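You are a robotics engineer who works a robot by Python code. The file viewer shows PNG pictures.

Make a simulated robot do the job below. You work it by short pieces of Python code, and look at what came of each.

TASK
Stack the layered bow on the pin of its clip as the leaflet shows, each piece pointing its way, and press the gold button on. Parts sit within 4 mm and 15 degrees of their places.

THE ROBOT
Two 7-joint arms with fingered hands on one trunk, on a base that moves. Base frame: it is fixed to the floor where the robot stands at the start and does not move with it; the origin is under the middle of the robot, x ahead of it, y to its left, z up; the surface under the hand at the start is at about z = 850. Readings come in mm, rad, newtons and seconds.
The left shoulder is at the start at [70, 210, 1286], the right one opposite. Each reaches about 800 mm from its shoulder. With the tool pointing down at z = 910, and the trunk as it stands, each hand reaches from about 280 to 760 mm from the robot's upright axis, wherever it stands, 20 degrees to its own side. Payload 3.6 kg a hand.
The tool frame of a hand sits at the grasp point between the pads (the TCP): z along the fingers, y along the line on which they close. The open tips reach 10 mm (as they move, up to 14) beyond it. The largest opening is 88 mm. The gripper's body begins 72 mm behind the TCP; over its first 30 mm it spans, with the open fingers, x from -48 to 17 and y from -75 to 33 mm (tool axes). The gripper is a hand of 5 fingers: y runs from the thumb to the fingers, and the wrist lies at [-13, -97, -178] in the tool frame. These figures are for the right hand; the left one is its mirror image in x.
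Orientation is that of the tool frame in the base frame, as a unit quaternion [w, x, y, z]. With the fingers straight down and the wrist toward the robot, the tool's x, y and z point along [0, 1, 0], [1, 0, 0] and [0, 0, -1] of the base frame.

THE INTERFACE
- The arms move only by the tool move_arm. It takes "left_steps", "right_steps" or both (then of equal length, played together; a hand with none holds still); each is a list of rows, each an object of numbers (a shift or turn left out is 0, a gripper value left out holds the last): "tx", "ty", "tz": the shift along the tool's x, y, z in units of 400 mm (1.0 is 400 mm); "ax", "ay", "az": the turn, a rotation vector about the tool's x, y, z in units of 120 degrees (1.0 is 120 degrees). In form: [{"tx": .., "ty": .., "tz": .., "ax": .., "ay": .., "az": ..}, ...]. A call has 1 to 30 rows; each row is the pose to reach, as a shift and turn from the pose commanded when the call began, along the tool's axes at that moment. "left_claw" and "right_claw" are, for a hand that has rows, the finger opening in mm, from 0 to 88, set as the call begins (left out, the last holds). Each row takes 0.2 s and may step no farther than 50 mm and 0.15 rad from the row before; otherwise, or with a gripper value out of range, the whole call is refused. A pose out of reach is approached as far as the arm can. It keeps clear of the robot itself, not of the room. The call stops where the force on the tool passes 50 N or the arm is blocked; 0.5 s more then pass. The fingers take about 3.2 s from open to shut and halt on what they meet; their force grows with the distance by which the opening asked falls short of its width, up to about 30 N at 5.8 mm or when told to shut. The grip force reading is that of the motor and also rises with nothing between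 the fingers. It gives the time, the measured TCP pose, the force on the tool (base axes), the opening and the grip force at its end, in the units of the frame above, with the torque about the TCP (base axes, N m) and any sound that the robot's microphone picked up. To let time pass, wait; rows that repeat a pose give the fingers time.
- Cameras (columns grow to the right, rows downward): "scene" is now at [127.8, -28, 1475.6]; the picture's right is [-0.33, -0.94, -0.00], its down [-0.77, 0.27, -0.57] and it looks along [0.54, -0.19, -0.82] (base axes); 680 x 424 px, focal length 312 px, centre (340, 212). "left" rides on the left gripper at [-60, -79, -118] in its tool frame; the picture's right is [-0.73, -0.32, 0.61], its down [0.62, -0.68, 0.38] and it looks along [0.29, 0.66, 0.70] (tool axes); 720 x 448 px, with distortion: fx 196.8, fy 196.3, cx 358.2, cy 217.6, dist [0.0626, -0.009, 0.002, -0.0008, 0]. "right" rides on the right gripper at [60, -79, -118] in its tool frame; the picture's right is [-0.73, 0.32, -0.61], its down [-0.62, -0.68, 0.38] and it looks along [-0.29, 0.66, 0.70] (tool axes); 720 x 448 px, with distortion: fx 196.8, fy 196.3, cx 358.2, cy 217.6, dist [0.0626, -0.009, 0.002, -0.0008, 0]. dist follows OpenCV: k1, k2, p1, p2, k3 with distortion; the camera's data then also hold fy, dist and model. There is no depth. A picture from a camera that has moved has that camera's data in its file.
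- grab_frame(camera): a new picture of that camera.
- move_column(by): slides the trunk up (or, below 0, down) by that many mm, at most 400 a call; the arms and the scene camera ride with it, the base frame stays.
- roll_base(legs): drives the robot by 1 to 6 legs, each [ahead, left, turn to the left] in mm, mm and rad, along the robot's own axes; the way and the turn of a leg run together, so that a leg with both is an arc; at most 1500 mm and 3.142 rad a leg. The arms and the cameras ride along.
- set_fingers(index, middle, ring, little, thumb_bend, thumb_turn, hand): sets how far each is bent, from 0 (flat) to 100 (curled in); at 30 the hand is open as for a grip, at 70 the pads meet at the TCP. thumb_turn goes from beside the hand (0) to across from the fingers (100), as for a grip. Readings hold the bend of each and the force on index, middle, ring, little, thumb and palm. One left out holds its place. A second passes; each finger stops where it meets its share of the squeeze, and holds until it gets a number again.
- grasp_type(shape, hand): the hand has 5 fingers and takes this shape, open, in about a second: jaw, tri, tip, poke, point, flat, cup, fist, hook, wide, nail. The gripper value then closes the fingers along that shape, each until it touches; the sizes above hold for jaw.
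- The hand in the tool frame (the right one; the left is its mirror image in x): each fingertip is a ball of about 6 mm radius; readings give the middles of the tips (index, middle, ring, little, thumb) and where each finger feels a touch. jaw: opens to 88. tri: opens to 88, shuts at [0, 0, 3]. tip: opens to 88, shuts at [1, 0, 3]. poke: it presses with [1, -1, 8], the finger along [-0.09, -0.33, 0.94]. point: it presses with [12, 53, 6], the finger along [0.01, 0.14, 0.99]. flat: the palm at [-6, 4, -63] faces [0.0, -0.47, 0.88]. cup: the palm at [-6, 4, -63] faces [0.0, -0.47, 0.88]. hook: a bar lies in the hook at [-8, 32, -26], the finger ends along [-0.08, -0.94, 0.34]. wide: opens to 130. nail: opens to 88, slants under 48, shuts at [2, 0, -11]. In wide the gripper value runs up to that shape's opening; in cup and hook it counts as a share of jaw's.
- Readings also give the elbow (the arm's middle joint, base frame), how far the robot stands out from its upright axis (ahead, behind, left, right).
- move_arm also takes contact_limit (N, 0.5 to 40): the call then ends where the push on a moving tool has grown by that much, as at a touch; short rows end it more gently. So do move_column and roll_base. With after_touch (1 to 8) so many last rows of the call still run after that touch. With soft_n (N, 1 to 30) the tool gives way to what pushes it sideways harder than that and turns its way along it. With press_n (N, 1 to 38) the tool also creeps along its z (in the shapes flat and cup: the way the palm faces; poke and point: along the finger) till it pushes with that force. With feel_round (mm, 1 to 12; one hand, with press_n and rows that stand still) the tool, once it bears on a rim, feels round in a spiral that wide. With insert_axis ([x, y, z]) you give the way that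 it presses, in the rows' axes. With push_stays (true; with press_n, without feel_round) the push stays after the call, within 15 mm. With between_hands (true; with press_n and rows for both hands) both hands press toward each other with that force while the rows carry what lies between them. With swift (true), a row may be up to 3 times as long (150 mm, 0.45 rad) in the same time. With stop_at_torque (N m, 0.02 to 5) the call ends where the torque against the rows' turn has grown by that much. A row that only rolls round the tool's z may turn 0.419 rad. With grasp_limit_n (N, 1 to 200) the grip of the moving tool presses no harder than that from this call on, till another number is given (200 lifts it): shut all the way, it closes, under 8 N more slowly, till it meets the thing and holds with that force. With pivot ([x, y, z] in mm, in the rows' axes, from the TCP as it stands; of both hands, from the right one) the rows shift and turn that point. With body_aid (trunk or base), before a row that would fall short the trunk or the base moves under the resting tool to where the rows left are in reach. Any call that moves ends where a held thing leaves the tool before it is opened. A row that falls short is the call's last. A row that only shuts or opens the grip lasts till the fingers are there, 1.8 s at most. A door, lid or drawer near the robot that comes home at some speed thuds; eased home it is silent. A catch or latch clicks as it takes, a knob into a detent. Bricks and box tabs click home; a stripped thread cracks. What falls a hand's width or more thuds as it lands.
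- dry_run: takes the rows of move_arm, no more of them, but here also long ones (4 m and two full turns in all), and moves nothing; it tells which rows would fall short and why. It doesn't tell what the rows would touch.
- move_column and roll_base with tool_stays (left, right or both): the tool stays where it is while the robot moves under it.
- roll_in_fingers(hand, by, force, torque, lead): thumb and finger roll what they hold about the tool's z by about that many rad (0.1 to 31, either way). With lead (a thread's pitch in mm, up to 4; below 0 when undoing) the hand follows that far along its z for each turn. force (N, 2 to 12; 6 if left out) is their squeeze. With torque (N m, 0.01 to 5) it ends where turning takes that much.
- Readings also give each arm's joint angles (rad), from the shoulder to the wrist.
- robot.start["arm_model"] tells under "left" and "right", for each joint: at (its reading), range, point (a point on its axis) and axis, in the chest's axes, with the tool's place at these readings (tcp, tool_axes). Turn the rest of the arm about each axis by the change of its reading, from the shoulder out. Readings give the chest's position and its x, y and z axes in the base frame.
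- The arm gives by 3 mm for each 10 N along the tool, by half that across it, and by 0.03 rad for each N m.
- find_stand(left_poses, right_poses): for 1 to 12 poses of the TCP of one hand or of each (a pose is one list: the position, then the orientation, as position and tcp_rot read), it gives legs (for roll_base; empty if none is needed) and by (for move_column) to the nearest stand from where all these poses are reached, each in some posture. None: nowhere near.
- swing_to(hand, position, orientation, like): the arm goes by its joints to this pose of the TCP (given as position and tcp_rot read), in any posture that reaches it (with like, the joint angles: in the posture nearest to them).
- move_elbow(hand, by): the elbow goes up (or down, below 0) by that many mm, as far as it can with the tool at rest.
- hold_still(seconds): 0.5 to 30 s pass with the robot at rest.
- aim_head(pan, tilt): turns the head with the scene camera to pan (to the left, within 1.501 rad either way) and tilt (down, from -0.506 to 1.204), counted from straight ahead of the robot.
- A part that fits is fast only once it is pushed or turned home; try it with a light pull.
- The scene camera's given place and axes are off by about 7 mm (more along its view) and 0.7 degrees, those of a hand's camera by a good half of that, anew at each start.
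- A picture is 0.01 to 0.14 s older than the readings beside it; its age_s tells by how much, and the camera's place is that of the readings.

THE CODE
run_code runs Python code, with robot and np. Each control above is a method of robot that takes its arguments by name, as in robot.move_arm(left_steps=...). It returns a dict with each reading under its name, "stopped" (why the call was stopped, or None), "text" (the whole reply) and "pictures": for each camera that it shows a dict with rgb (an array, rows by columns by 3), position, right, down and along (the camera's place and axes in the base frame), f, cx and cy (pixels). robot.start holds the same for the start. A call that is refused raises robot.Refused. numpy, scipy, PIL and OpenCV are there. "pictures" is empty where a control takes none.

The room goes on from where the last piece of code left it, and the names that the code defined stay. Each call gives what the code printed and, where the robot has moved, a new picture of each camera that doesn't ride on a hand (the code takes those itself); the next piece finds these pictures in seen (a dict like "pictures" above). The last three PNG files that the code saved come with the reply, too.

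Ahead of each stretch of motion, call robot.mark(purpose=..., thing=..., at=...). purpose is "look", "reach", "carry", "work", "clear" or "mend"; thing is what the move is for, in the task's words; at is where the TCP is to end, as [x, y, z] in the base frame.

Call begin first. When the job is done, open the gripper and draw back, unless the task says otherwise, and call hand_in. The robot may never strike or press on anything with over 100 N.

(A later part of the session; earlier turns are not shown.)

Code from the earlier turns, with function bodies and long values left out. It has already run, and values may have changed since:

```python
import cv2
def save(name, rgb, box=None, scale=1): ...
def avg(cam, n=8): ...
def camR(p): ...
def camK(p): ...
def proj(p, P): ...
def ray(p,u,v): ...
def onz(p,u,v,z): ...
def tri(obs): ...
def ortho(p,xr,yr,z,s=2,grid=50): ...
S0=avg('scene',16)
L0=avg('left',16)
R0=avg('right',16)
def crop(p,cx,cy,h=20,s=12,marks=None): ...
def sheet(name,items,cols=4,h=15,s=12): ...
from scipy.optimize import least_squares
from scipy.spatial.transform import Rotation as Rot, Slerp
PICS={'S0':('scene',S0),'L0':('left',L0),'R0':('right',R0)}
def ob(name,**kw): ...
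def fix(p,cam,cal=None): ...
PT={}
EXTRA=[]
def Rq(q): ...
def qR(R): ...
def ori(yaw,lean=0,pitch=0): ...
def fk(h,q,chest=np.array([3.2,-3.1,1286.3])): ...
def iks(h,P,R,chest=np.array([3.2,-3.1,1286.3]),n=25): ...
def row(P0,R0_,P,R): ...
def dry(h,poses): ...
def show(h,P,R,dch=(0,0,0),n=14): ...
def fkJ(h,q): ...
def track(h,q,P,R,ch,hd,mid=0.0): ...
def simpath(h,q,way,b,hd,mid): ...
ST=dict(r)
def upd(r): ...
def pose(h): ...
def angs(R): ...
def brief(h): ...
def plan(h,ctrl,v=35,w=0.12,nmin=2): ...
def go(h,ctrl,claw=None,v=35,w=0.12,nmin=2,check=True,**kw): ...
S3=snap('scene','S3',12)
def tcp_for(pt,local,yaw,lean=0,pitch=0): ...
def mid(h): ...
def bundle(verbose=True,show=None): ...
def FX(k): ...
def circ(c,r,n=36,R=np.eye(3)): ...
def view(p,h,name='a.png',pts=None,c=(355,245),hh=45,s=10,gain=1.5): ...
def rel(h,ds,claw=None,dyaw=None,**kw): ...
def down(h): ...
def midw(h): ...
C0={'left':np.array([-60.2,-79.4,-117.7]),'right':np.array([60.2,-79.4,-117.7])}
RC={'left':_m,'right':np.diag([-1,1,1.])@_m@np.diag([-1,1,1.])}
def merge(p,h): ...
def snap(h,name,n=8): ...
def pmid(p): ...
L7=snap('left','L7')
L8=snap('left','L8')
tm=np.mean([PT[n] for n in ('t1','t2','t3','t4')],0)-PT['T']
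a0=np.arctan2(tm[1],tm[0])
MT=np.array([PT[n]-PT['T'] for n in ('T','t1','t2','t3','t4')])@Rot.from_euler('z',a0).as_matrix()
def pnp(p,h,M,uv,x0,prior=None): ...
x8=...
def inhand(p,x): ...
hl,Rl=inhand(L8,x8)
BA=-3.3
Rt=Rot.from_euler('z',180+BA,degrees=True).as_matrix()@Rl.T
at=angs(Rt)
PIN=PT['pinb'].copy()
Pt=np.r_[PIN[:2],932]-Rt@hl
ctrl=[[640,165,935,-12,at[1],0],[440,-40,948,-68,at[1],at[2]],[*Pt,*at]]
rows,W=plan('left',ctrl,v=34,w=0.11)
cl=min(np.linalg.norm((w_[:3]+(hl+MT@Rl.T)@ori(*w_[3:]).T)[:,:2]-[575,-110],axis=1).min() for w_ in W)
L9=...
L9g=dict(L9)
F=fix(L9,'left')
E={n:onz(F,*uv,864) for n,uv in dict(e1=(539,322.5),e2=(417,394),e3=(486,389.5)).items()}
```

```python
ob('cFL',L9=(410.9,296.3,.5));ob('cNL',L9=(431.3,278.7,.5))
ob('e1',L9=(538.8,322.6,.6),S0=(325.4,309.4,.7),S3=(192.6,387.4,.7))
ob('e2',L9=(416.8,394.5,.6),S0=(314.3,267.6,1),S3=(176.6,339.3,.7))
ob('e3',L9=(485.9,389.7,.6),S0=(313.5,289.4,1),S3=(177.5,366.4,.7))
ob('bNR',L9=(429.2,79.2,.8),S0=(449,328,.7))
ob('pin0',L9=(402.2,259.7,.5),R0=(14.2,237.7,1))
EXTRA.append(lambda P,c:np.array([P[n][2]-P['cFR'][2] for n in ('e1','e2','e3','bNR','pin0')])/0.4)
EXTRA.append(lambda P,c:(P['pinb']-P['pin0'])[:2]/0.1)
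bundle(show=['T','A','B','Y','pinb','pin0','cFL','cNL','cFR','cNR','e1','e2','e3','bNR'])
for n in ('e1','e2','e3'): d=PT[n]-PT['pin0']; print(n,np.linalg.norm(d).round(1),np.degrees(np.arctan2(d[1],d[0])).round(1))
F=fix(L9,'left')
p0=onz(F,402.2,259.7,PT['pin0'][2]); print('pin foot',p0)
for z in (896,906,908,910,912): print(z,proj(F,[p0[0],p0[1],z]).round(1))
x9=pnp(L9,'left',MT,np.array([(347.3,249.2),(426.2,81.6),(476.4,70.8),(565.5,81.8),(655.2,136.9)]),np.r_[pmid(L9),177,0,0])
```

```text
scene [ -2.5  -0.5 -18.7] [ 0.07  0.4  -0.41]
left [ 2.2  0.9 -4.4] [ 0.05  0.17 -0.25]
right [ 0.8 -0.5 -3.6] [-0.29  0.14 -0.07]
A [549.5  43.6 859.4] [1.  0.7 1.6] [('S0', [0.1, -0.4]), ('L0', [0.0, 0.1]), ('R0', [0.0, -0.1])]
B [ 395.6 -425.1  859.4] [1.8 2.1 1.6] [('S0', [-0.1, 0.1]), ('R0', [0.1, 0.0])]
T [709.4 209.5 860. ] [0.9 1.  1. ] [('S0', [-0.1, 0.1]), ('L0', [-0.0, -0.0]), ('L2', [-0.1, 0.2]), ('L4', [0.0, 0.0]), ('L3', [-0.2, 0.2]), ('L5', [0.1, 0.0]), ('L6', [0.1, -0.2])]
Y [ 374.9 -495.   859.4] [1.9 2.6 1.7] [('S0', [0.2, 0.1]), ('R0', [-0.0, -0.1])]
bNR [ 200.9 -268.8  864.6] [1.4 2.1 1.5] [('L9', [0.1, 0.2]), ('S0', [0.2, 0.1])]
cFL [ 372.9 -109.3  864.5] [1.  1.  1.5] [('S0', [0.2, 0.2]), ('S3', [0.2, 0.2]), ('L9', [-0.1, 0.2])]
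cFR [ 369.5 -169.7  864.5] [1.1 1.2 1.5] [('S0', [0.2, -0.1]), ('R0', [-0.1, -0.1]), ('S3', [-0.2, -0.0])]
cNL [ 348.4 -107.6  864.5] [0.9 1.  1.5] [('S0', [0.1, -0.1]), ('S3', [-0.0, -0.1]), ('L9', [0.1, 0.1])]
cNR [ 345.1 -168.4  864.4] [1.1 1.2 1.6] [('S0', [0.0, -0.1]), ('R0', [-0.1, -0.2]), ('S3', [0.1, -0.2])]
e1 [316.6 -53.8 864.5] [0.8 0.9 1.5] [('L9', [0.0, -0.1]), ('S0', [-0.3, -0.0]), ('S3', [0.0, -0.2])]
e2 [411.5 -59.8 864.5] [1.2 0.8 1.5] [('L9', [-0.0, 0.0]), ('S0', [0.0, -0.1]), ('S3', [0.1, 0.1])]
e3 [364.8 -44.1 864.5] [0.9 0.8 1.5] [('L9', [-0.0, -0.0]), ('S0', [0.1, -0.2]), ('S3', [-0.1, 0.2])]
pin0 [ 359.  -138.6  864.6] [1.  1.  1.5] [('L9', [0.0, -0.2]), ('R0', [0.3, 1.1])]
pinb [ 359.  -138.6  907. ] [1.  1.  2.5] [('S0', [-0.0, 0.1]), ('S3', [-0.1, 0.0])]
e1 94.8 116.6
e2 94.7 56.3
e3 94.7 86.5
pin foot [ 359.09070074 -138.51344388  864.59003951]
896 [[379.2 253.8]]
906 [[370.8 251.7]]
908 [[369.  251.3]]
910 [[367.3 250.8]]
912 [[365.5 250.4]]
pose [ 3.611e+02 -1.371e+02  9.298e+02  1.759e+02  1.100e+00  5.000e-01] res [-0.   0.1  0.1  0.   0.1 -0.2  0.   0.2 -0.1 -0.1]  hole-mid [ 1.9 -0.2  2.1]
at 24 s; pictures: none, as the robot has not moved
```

```python
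BA=-3.5; PIN=np.array([359.05,-138.55,911.]); ZB=864.5
d=np.r_[p0[:2]-x9[:2],-8.5]
r=rel('left',[d*[.6,.6,.3],d*[1,1,.7],d])
L10=snap('left','L10'); print(pmid(L10))
hl,Rl=inhand(L9,x9)
def holew(p,hl): return p['P']+p['R']@hl
H=holew(L10,hl); print(H)
view(L10,'left',pts=[np.r_[H[:2],z] for z in (H[2],910,900,890,880,870,ZB)]+[PT['cFL'],PT['cNL']],c=(383,262),hh=48,s=11);
```

```text
t=25.0 stop=None P=[ 359.9 -139.8  907.3] ang=[-96.9  10.8  -2.5] F=[-0.6, -0.7, -0.4] w=17.9 g=2.5 ff=[3.5, 0.0, 0.0, 0.1, 3.3, 0.0]
  tips=[-1.7, 14.7, -11.3],[-0.8, -16.2, -12.1] elbow=[167.8, 193.8, 1044.9] q=[-0.195, 0.709, -0.295, 2.286, 0.955, -1.159, -0.843] chest=[3.6, -176.4, 1283.5]
  >> ["left joints allow a turn about the tool's z of: [3.491, -1.222]"]
[ 356.58242106 -138.69616996  918.55250614]
[ 358.44871169 -138.91433544  920.63426104]
at 25 s; pictures: scene, a.png
```

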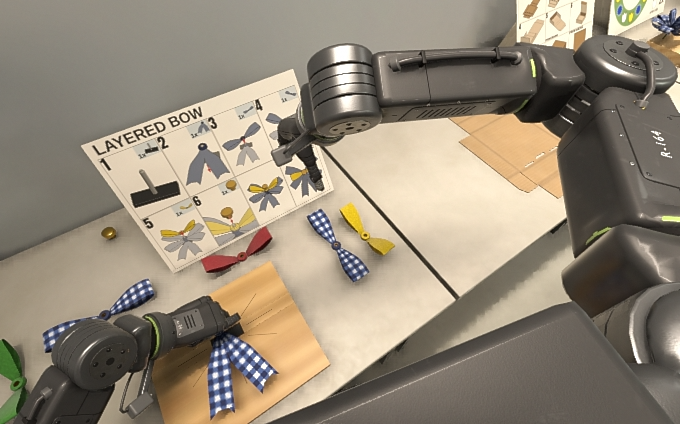

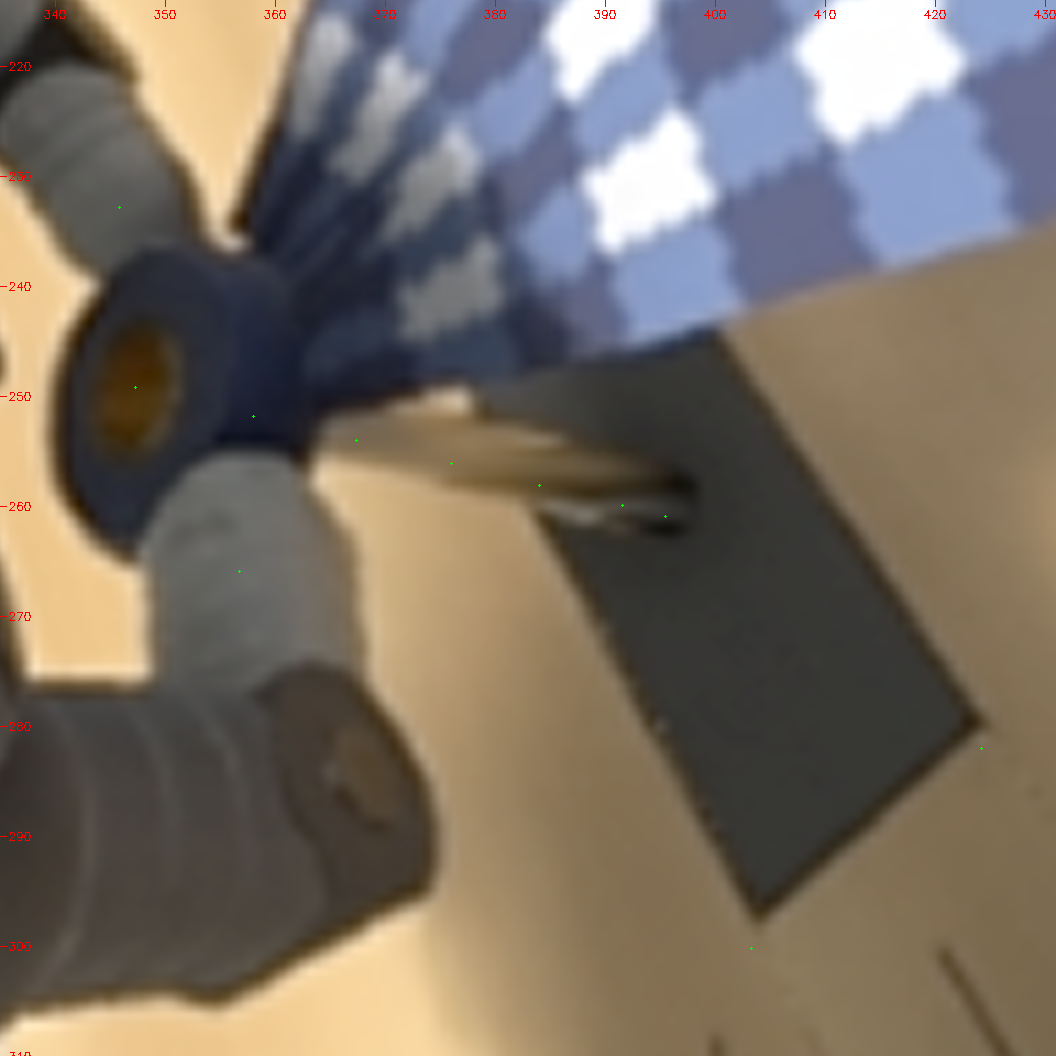

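```python
def trackpt(pa,ha,uva,pb,hb,z,half=7,search=5,s=4):
    """where a board mark seen at uva in picture a lies in picture b (matched in rectified patches)"""
    Fa=fix(pa,ha);Fb=fix(pb,hb);X=onz(Fa,*uva,z)
    A=ortho(Fa,(X[0]-half,X[0]+half),(X[1]-half,X[1]+half),z,s,0).mean(2).astype(np.float32)
    m=half+search
    B=ortho(Fb,(X[0]-m,X[0]+m),(X[1]-m,X[1]+m),z,s,0).mean(2).astype(np.float32)
    hp=lambda I:np.log(I+10)-cv2.GaussianBlur(np.log(I+10),(0,0),3*s)
    c=cv2.matchTemplate(hp(B),hp(A),cv2.TM_CCOEFF_NORMED);i,j=np.unravel_index(c.argmax(),c.shape)
    Y=X+[search-i/s,search-j/s,0]
    return proj(Fb,Y)[0],c.max()
def locate(p,h,marks):
    def mk(x):
        q=dict(p);dR=Rot.from_rotvec(x[3:]).as_matrix();q['R']=dR@p['R'];q['P']=p['P']+x[:3]
        q['position']=q['P']+q['R']@C0[h];q['right'],q['down'],q['along']=RC[h]@q['R'].T;return q
    X=np.array([PT[n] for n in marks]);uv=np.array(list(marks.values()))
    f=lambda x:np.r_[((proj(fix(mk(x),h),X)-uv)/.4).ravel(),x[:3]/1.5,x[3:]/.003]
    s=least_squares(f,np.zeros(6),x_scale=[1,1,1,.003,.003,.003]);print('shift',s.x[:3].round(1),np.degrees(s.x[3:]).round(2),'res',(s.fun[:-6]*.4).round(1));return mk(s.x)
M9=dict(cFL=(410.9,296.3),cNL=(431.3,278.7),e1=(538.8,322.6),e2=(416.8,394.5),e3=(485.9,389.7))
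mk={}
for n,uv in M9.items():
    u,c=trackpt(L9,'left',uv,L10,'left',ZB);print(n,u.round(1),round(float(c),2))
    if c>.7: mk[n]=u
mk['pin0']=(395.6,259.7)
q=locate(L10,'left',mk);H=holew(q,hl);print(H,PIN[:2]-H[:2])
```

```text
cFL [404.  297.8] 0.98
cNL [424.6 279.9] 0.98
e1 [533.8 326.4] 0.97
e2 [408.6 400.7] 0.91
e3 [479.  396.5] 0.98
shift [1.2 1.  0.4] [ 0.03 -0.03 -0.06] res [-0.2  0.3  0.1 -0.1  0.1 -0.1 -0.1 -0.2 -0.1  0.1  0.1  0.2]
[ 359.64148302 -137.88217366  921.01042008] [-0.59148302 -0.66782634]
at 25 s; pictures: none, as the robot has not moved
```

```python
dx,dy=-0.7,-0.75
robot.mark(purpose='carry',thing='tails piece',at=(pose('left')[0]+[dx,dy,-28]).round().tolist())
r=rel('left',[[dx,dy,-z] for z in (0.7,2.2,4,6,8.5,12,16,20,24,27,28)],contact_limit=2.0)
L11=snap('left','L11'); H=holew(L11,hl); print(H)
view(L11,'left',pts=[np.r_[H[:2],z] for z in (H[2],910,ZB)],c=(365,255),hh=48,s=11);
save('b.png',L11['rgb'],None,2)
```

```text
t=27.7 stop=stopped in row 11 (left hand): the force on the tool changed by as much as was asked; the commanded pose now lies on the row's line, as far along as the tool got P=[ 358.2 -140.   885.1] ang=[-96.9  10.8  -2.3] F=[0.0, -0.3, 1.9] w=16.8 g=4.0 ff=[3.1, 1.0, 0.1, 0.0, 2.8, 0.0]
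  tips=[-3.2, 12.9, -10.4],[-1.7, -16.9, -10.8] elbow=[164.3, 192.5, 1042.1] q=[-0.213, 0.695, -0.325, 2.232, 0.934, -1.107, -0.887] chest=[3.6, -176.5, 1283.4]
  >> ["left joints allow a turn about the tool's z of: [3.491, -1.222]", "stopped in row 11 (left hand): the force on the tool changed by as much as was asked; the commanded pose now lies on the row's line, as far along as the tool got"]
[ 357.33616334 -138.97838667  898.47912109]
at 28 s; pictures: scene, a.png, b.png
```

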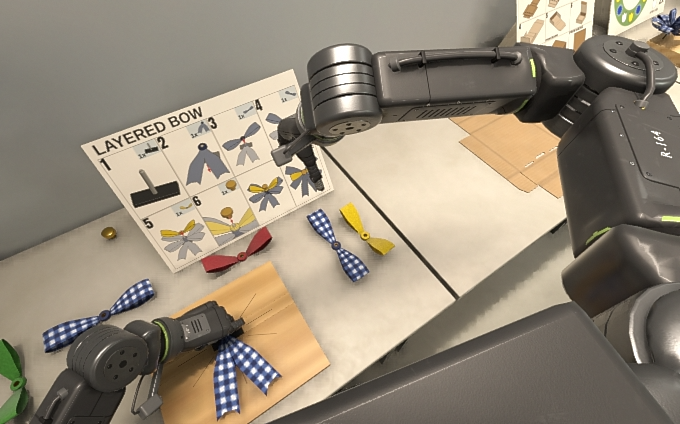

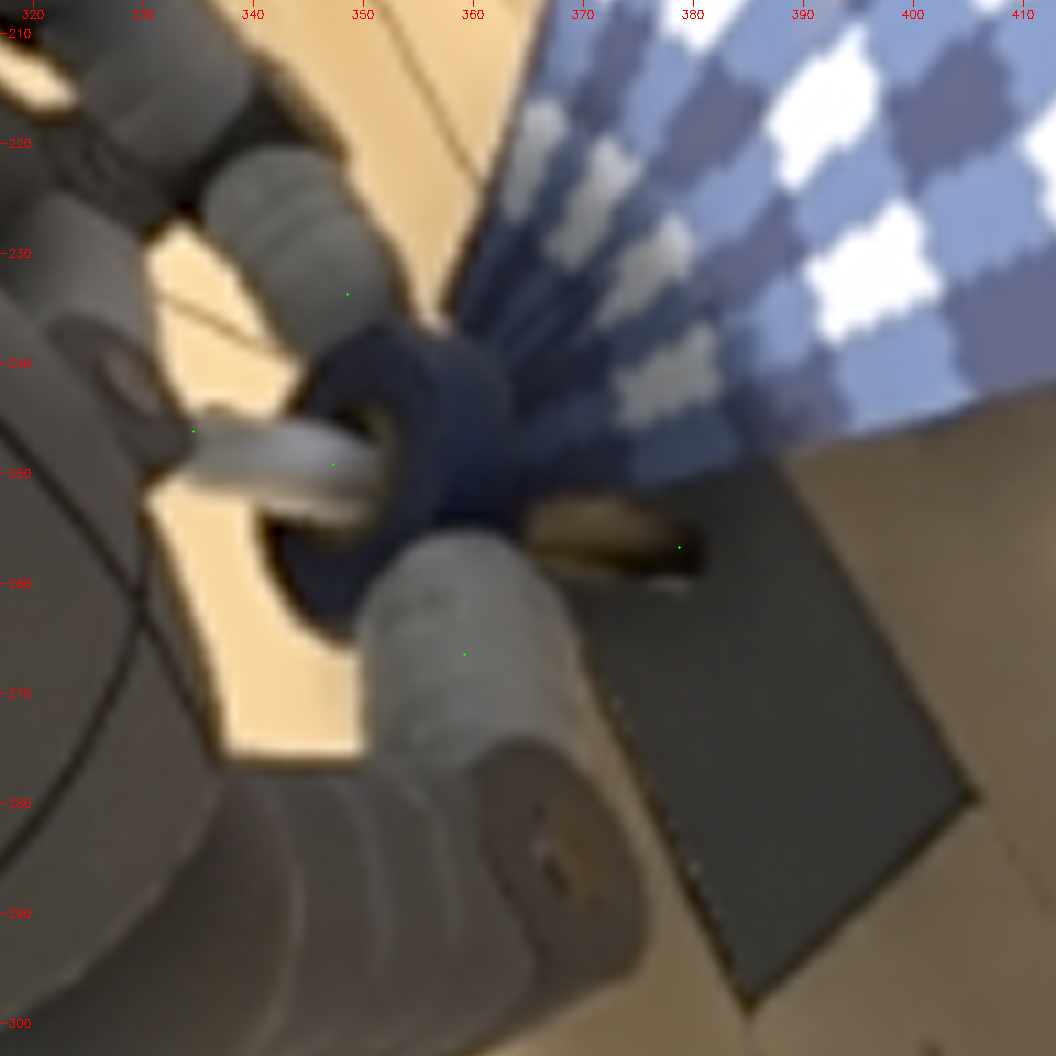

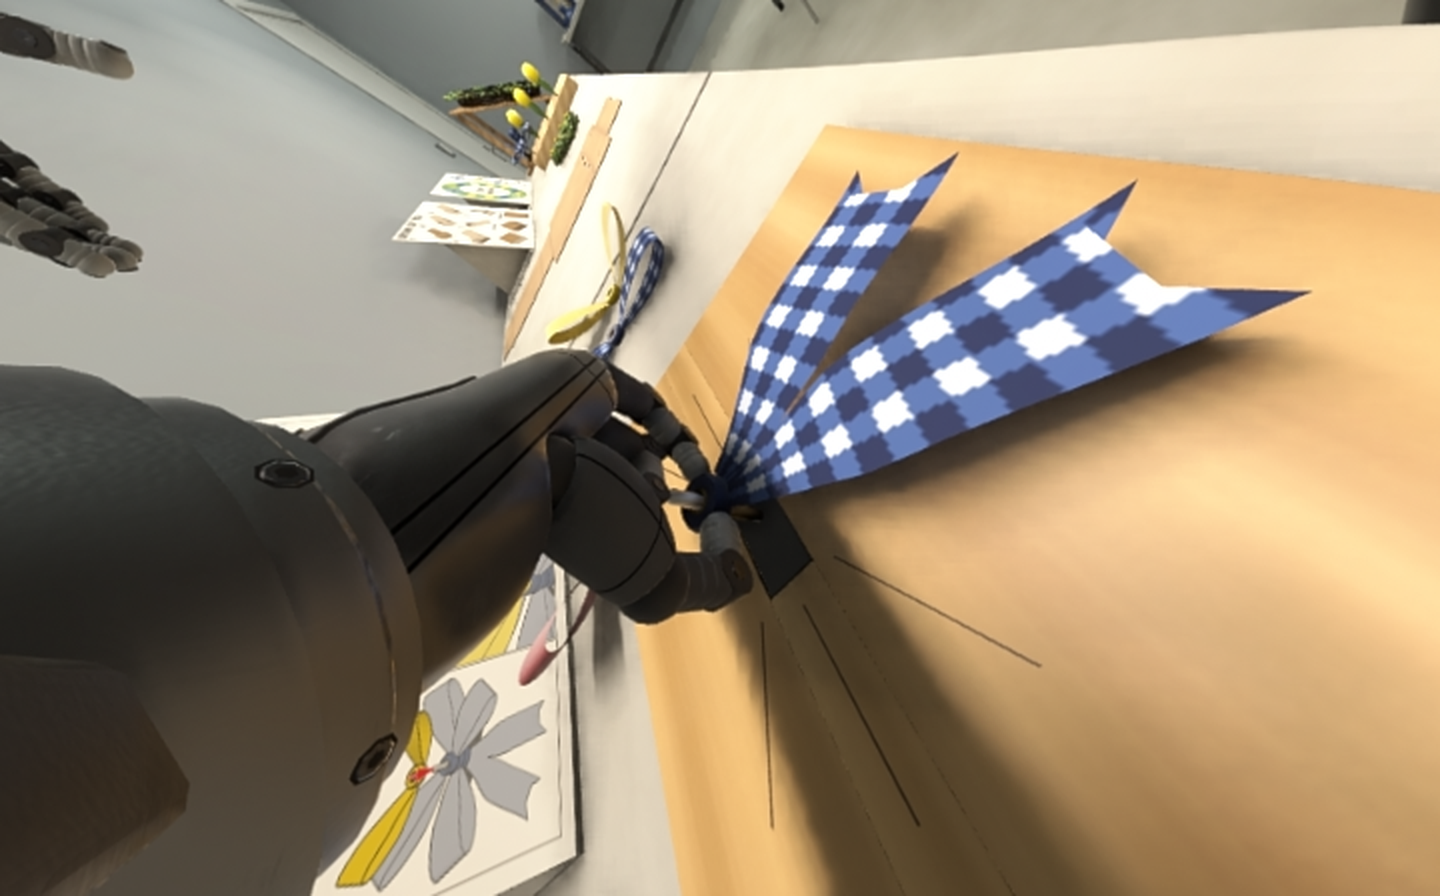

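```python
robot.mark(purpose='clear',thing='tails piece',at=(pose('left')[0]+[0,0,2]).round().tolist())
r=rel('left',[[0,0,.5],[0,0,1],[0,0,1.5],[0,0,2]],claw=32)
L12=snap('left','L12'); S12=snap('scene','S12')
view(L12,'left',pts=[np.r_[PIN[:2],z] for z in (ZB+8,911,ZB)],c=(365,255),hh=48,s=11);
save('b.png',L12['rgb'],None,2)
```

```text
t=29.6 stop=None P=[ 357.2 -140.4  887.4] ang=[-96.9  10.8  -2.5] F=[0.3, 0.8, -0.4] w=30.9 g=0.1 ff=[0.1, 0.1, 0.0, 0.0, 0.0, 0.0]
  tips=[-0.9, 21.5, -9.9],[-0.3, -22.8, -10.7] elbow=[161.5, 191.6, 1042.1] q=[-0.213, 0.698, -0.323, 2.241, 0.935, -1.11, -0.88] chest=[3.6, -176.4, 1283.5]
  >> ["left joints allow a turn about the tool's z of: [3.491, -1.222]"]
at 30 s; pictures: scene, a.png, b.png
```

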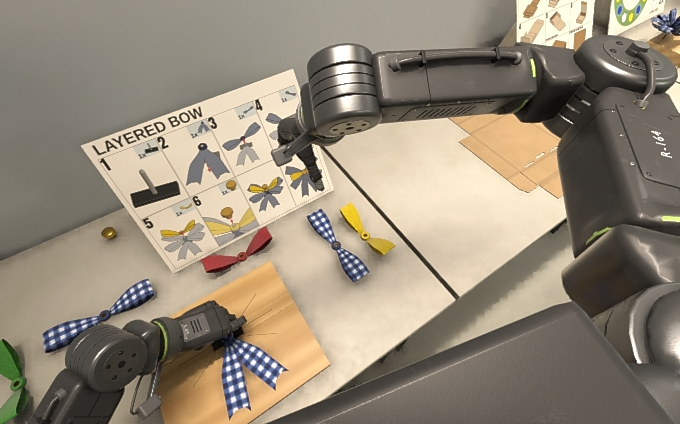

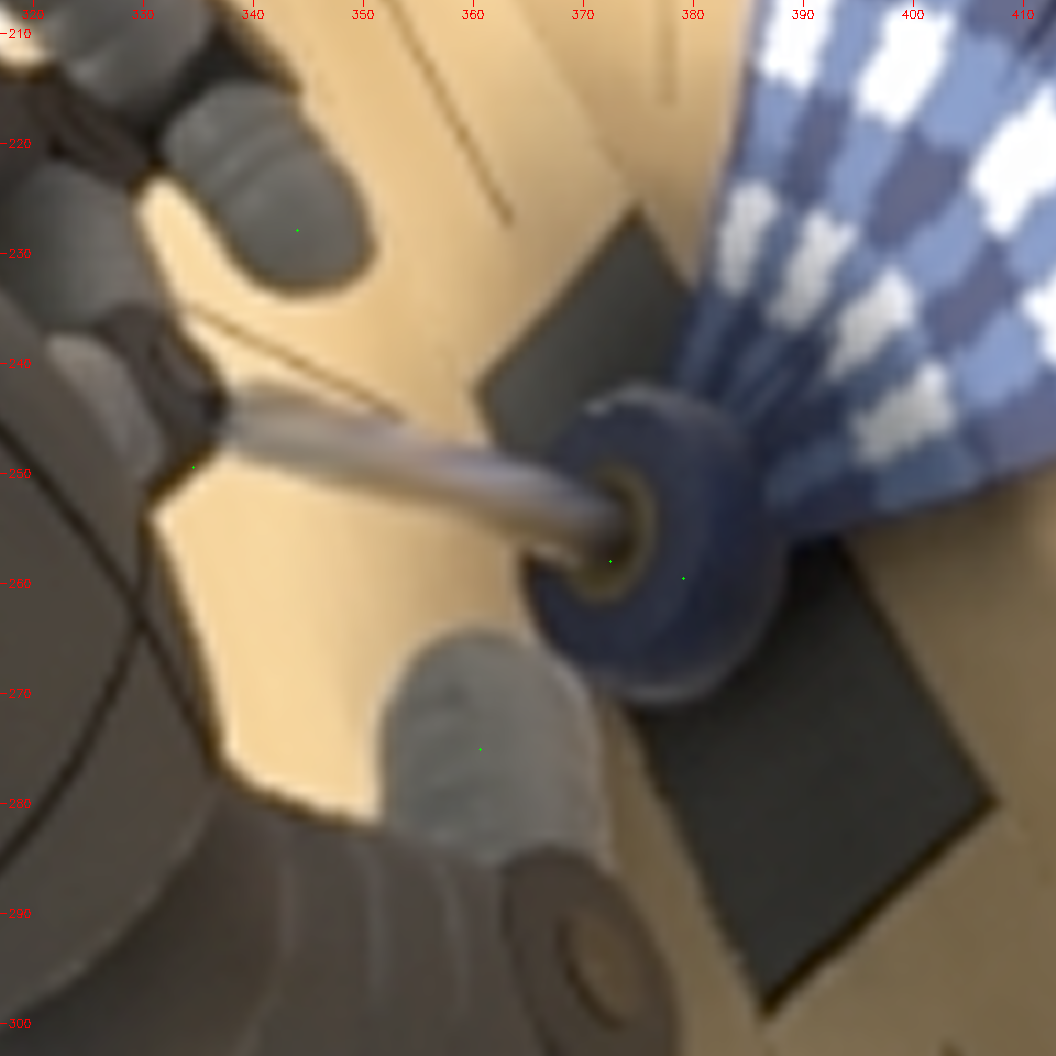

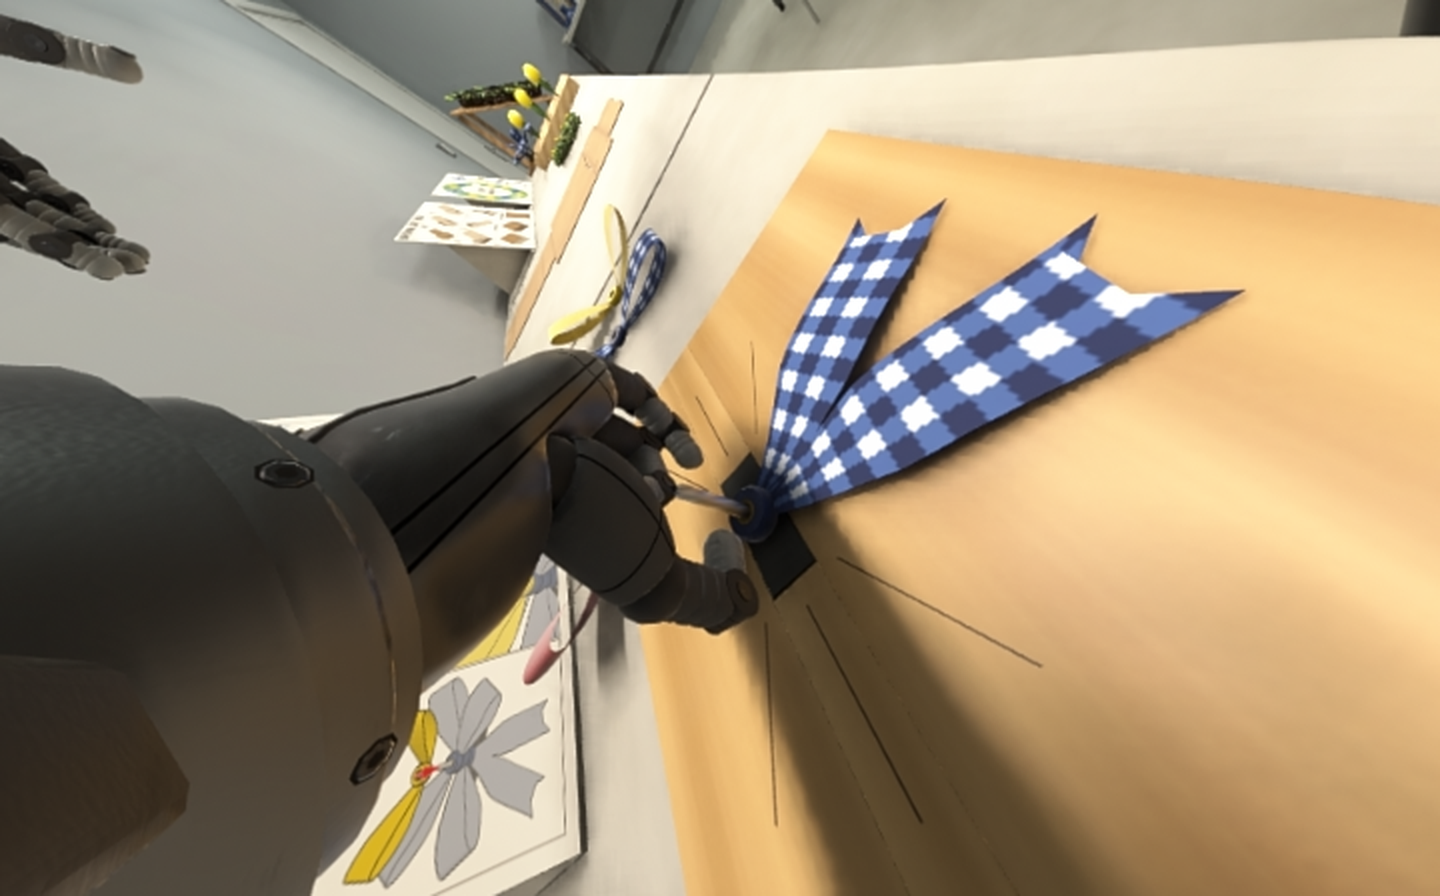

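```python
mk={}
for n,uv in M9.items():
    u,c=trackpt(L9,'left',uv,L12,'left',ZB)
    if c>.7: mk[n]=u
mk['cNR']=(374.9,225.4);mk['cFR']=(359.9,242.5)
q=locate(L12,'left',mk)
x12=pnp(q,'left',MT,np.array([(372.1,255.4),(429.3,108.3),(472.6,98.5),(548.2,106),(622.5,144.7)]),np.r_[PIN[:2],872,177,0,0])
print('pin tip',[ (z,proj(fix(q,'left'),[*PIN[:2],z])[0].round(1)) for z in (906,908,910)])
sheet('a.png',[(S0,218,240),(S0,291,222),(S3,52,340),(S3,145,292),(S0,450,198),(S0,484,257),(S3,317,215),(S3,359,276),(R0,305,277),(R0,222,404),(R0,125,108),(L0,510,288)],h=30,s=6)
```

```text
shift [ 1.2 -0.2  0. ] [-0.03  0.05  0.09] res [-0.1  0.2  0.4 -0.2 -0.3 -0.4 -0.1 -0.8  0.4  0.8 -0.2 -0.1 -0.2  0.5]
pose [ 3.578e+02 -1.387e+02  8.750e+02  1.817e+02  1.000e-01 -8.000e-01] res [-0.   0.1  0.  -0.2  0.2  0.  -0.2  0.2  0.  -0.1]  hole-mid [  1.2   0.1 -22.9]
pin tip [(906, array([341.2, 249.6])), (908, array([339. , 249.1])), (910, array([336.7, 248.6]))]
at 30 s; pictures: a.png
```

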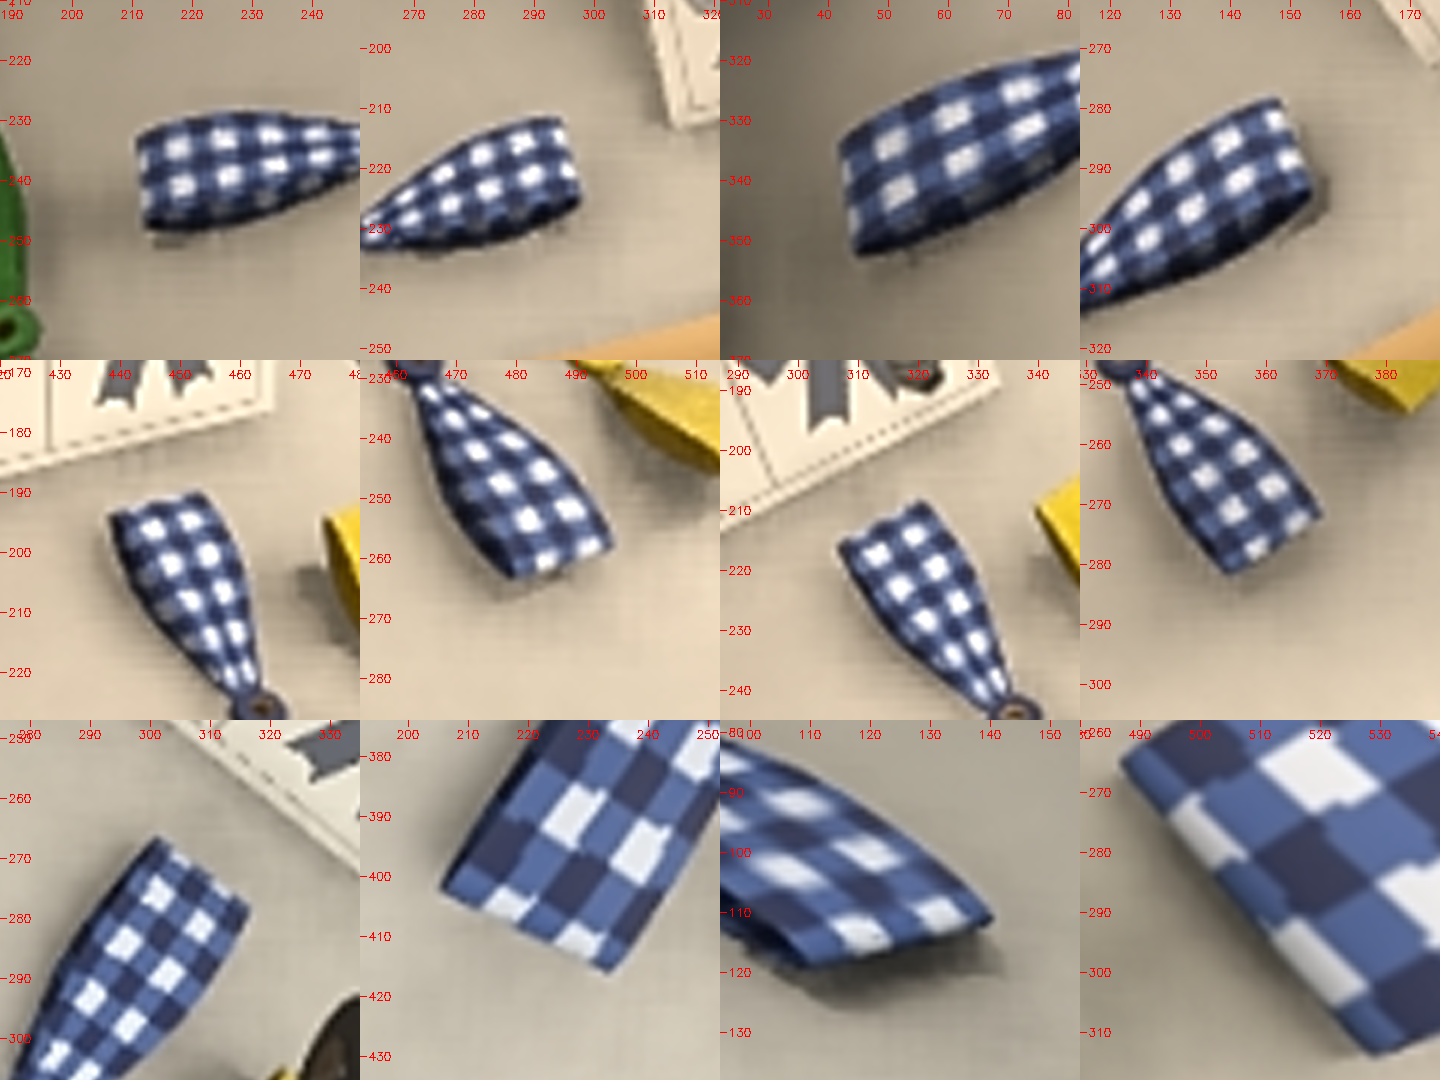

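```python
L13=snap('left','L13')
def boardfit(p,h,ref=None):
    mk={}
    for n in ('e1','e2','e3','i1','i2','i3'):
        u,c=trackpt(L9,'left',M9[n],p,h,ZB)
        if c>.7: mk[n]=u
    return locate(p,h,mk)
for n,uv in dict(i1=(441.2,276.8),i2=(407.3,306.2),i3=(427.4,298.5)).items():
    M9[n]=uv; PT[n]=onz(FX('L9'),*uv,ZB)
ims=[]
for p in (L10,L11,L12,L13):
    q=boardfit(p,'left')
    ims.append(view(q,'left',None,pts=[np.r_[PIN[:2],z] for z in (ZB+8,890,900,910,ZB)]+[PT[n] for n in ('cFL','cNL','cFR','cNR')],c=(378,262),hh=48,s=7,gain=1.8))
save('a.png',np.vstack([np.hstack(ims[:2]),np.hstack(ims[2:])]))
```

```text
shift [0.6 1.1 2.7] [-0.11  0.28 -0.03] res [ 0.   1.   0.8 -0.2  0.4  0.2 -2.5 -0.6  0.8 -0.5  0.2 -0.5]
shift [-0.4  0.5  3.8] [-0.21  0.79  0.22] res [-1.3  0.7  0.8 -1.8  2.2  2.3 -5.  -2.1  1.8 -0.3  1.3 -0.1]
shift [-1.1 -0.4  2.5] [ 0.14  0.36 -0.42] res [-2.   1.   1.2  0.9  0.8  1.5  0.5 -6.2  0.   0.7]
shift [-1.1 -0.4  2.5] [ 0.14  0.36 -0.42] res [-2.   1.   1.2  0.9  0.8  1.5  0.5 -6.2  0.   0.7]
at 30 s; pictures: a.png
```

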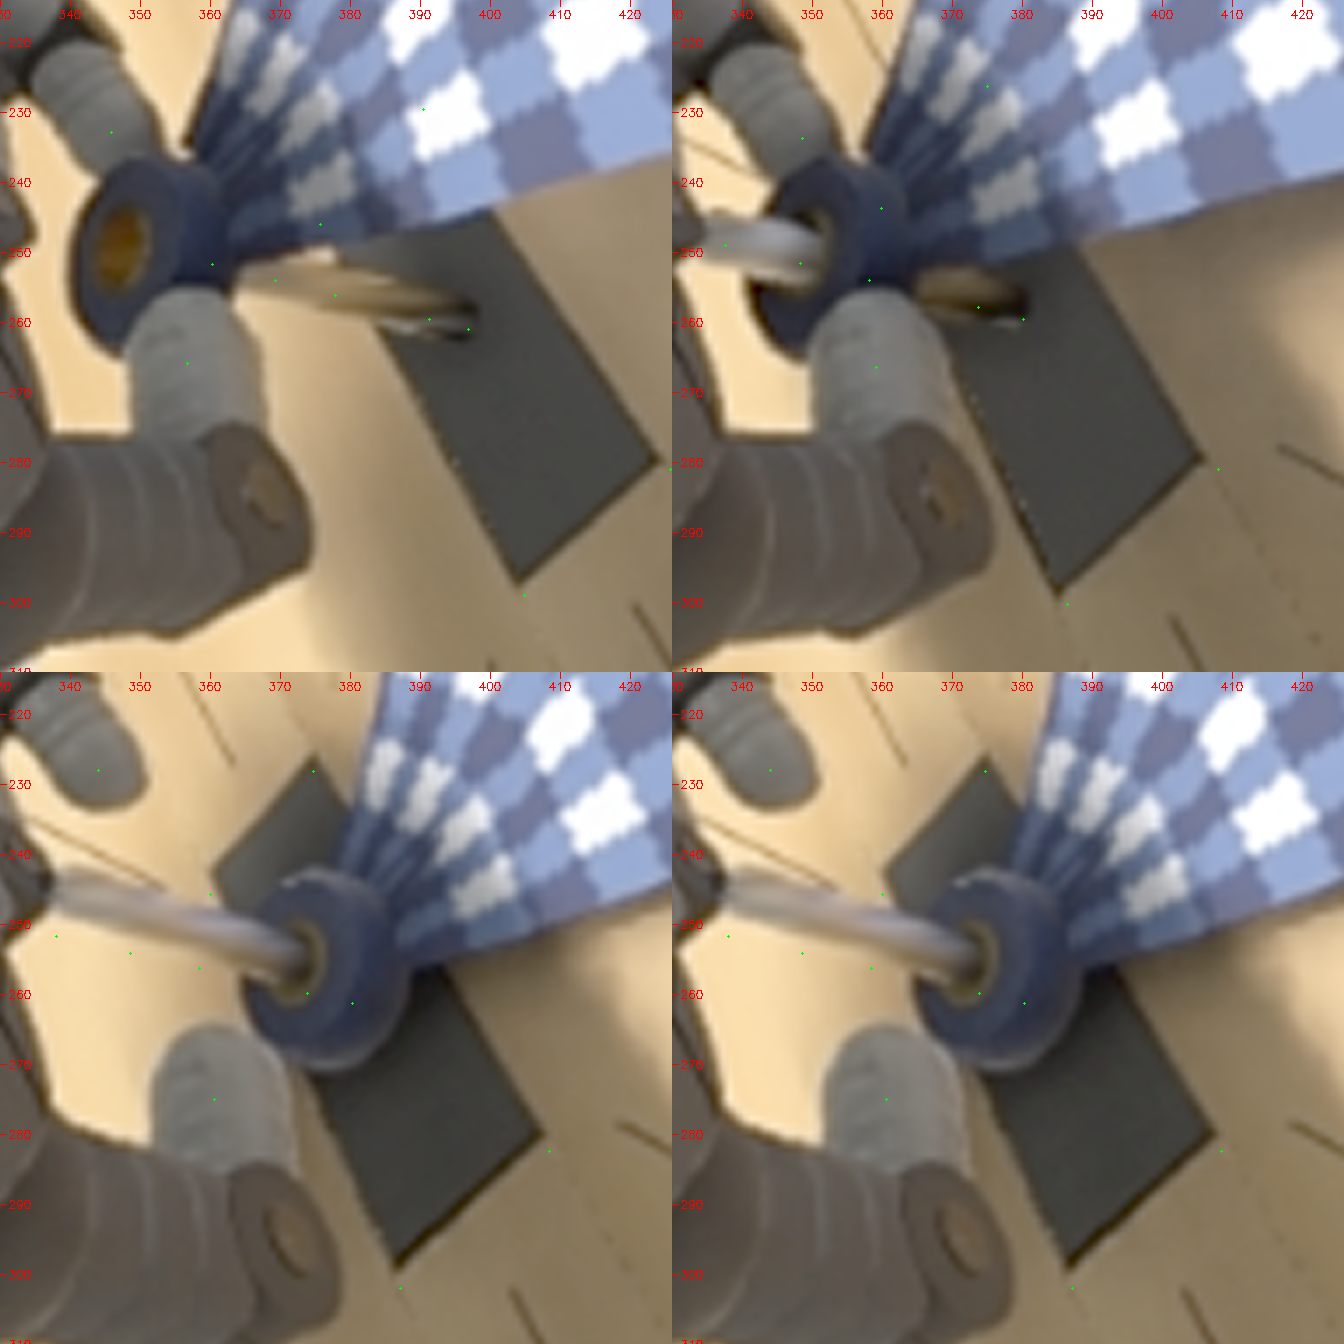

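```python
for n in ('i1','i2','i3'): M9.pop(n);PT.pop(n)
def T3(**kw):
    X,res=tri([(FX(k),*uv) for k,uv in kw.items()]); return X
Bc=np.array([T3(S0=(438.5,193.5),S3=(306.5,216),R0=(301,266.5)),T3(S0=(453,190),S3=(321,208.5),R0=(316.5,278.5)),T3(S0=(479.5,263.5),S3=(354,282),R0=(205.5,402)),T3(S0=(496,258),S3=(369.5,272),R0=(233.5,416))])
print((Bc-PT['B']).round(1)); dB=Bc[:2].mean(0)-Bc[2:].mean(0); print('B',np.linalg.norm(dB),np.degrees(np.arctan2(dB[1],dB[0])))
Ac=np.array([T3(S0=(210.7,233),S3=(42,334),L0=(486.8,265.5)),T3(S0=(212,248),S3=(44.5,352.5),L0=(529,314)),T3(S0=(294.5,211.5),S3=(148,278.5),R0=(140.5,111)),T3(S0=(298,225.5),S3=(154,295),R0=(110,119))])
print((Ac-PT['A']).round(1)); dA=Ac[:2].mean(0)-Ac[2:].mean(0); print('A',np.linalg.norm(dA),np.degrees(np.arctan2(dA[1],dA[0])))
yA=np.degrees(np.arctan2(dA[1],dA[0]))-90; yB=np.degrees(np.arctan2(dB[1],dB[0]))+90
PA=tcp_for([*PT['A'][:2],874],[-1.5,0,-11],yA,0); PB=tcp_for([*PT['B'][:2],874],[1.5,0,-11],yB,0)
P0,R0_=pose('left');a=angs(R0_)
cL=[[*(P0+[0,0,40]),*a],[*(P0+[40,25,48]),a[0]+15,8,0],[*(PA+[-10,-10,60]),yA,0,0],[*PA,yA,0,0]]
cR=[[*(PB+[0,0,70]),yB,0],[*PB,yB,0]]
def plan2(cL,cR,**kw):
    n=max(len(plan('left',cL,**kw)[0]),len(plan('right',cR,**kw)[0]))
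    return plan('left',cL,nmin=n,**kw),plan('right',cR,nmin=n,**kw)
(rl,WL),(rr,WR)=plan2(cL,cR,v=38,w=0.13); print(len(rl),len(rr)); print(robot.dry_run(left_steps=rl,right_steps=rr)['text'])
def simel(h,W,m=0.02):
    q=np.array(ST[h+'_joint angles']);o=[]
    for w_ in W:
        q,e,err=track(h,q,w_[:3],ori(*w_[3:]),np.array(ST['chest position']),-17.3,m);o.append((int(e[0]),int(e[1]),int(e[2]),int(err)))
    print(o,q.round(2))
simel('left',WL);simel('right',WR)
```

```text
[[  98.8   14.7   14.1]
 [  96.6  -25.4   13.4]
 [ -98.5   25.6    9.9]
 [-100.8  -13.6   12.7]]
B 197.67935314923506 -3.2858318417043852
[[  24.2   98.9   10.9]
 [ -15.6  100.6   10. ]
 [  15.9 -100.3   11.1]
 [ -24.   -97.8    7.8]]
A 198.99568508442786 87.6143886307972
16 16
every row is in reach
left fingertips at the last pose, as now bent (base frame): [[573.0, 44.0, 874.0], [548.0, 53.0, 903.0], [546.0, 67.0, 910.0], [546.0, 77.0, 916.0], [528.0, 46.0, 875.0]]
right fingertips at the last pose, as now bent (base frame): [[394.0, -375.0, 861.0], [408.0, -375.0, 860.0], [422.0, -376.0, 863.0], [435.0, -378.0, 879.0], [394.0, -474.0, 862.0]]
[(170, 195, 1044, 0), (180, 199, 1049, 0), (186, 201, 1052, 0), (184, 204, 1054, 0), (182, 207, 1056, 0), (179, 208, 1056, 0), (176, 208, 1056, 0), (173, 207, 1054, 0), (172, 204, 1052, 0), (172, 201, 1048, 0), (172, 196, 1045, 0), (173, 190, 1040, 0), (175, 183, 1035, 0), (178, 173, 1029, 0), (179, 166, 1025, 0), (179, 164, 1024, 0)] [-0.12  0.57  0.04  1.85  0.33 -1.11  0.41]
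[(176, -652, 1277, 0), (168, -657, 1274, 0), (158, -663, 1269, 0), (149, -667, 1263, 0), (141, -671, 1258, 0), (136, -673, 1253, 0), (133, -674, 1248, 0), (132, -673, 1243, 0), (132, -672, 1236, 0), (135, -670, 1229, 0), (138, -666, 1219, 0), (142, -661, 1207, 0), (148, -654, 1194, 0), (155, -643, 1178, 0), (159, -635, 1166, 0), (160, -631, 1160, 0)] [ 1.05  0.72 -1.59  1.47  1.89 -0.92 -1.34]
at 30 s; pictures: scene
```

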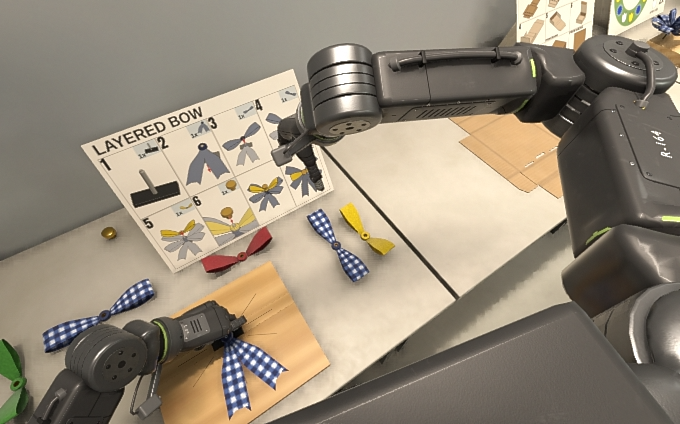

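```python
PB=tcp_for([*PT['B'][:2],877],[1.5,0,-11],yB,0); cR=[[*(PB+[0,0,70]),yB,0],[*PB,yB,0]]
robot.mark(purpose='reach',thing='checked loops',at=PB.round().tolist())
upd(robot.grasp_type(shape='nail',hand='right'))
(rl,WL),(rr,WR)=plan2(cL,cR,v=38,w=0.13)
r=upd(robot.move_arm(left_steps=rl,right_steps=rr,right_claw=32)); brief('left');brief('right')
L14=snap('left','L14');R14=snap('right','R14');S14=snap('scene','S14')
save('a.png',np.hstack([view(L14,'left',None,pts=[PT['A']],hh=36,s=10),view(R14,'right',None,pts=[PT['B']],c=(362,245),hh=36,s=10)]))
save('b.png',R14['rgb'],None,2)
save('c.png',np.hstack([crop(S3,227,337,22,16),crop(S14,227,337,22,16)]))
```

```text
t=34.8 stop=None P=[549.9  46.4 864.6] ang=[-2.2 -0.2 -0.2] F=[-0.5, -0.3, 0.0] w=30.9 g=0.1 ff=[0.0, 0.0, 0.0, 0.1, 0.0, 0.0]
  tips=[-0.9, 21.5, -9.9],[-0.3, -22.8, -10.7] elbow=[174.7, 149.8, 1017.1] q=[-0.119, 0.506, 0.108, 1.859, 0.319, -1.138, 0.339] chest=[4.0, -176.5, 1283.5]
t=34.8 stop=None P=[ 395.4 -425.6  866.1] ang=[86.4 -0.   0.1] F=[0.4, 0.3, 0.8] w=31.3 g=0.1 ff=[0.1, 0.0, 0.1, 0.1, 0.0, 0.0]
  tips=[1.3, 21.8, -9.8],[0.9, -22.6, -11.6] elbow=[159.2, -637.8, 1163.2] q=[1.068, 0.73, -1.597, 1.497, 1.881, -0.911, -1.316] chest=[4.0, -176.5, 1283.5]
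at 35 s; pictures: scene, a.png, b.png, c.png
```

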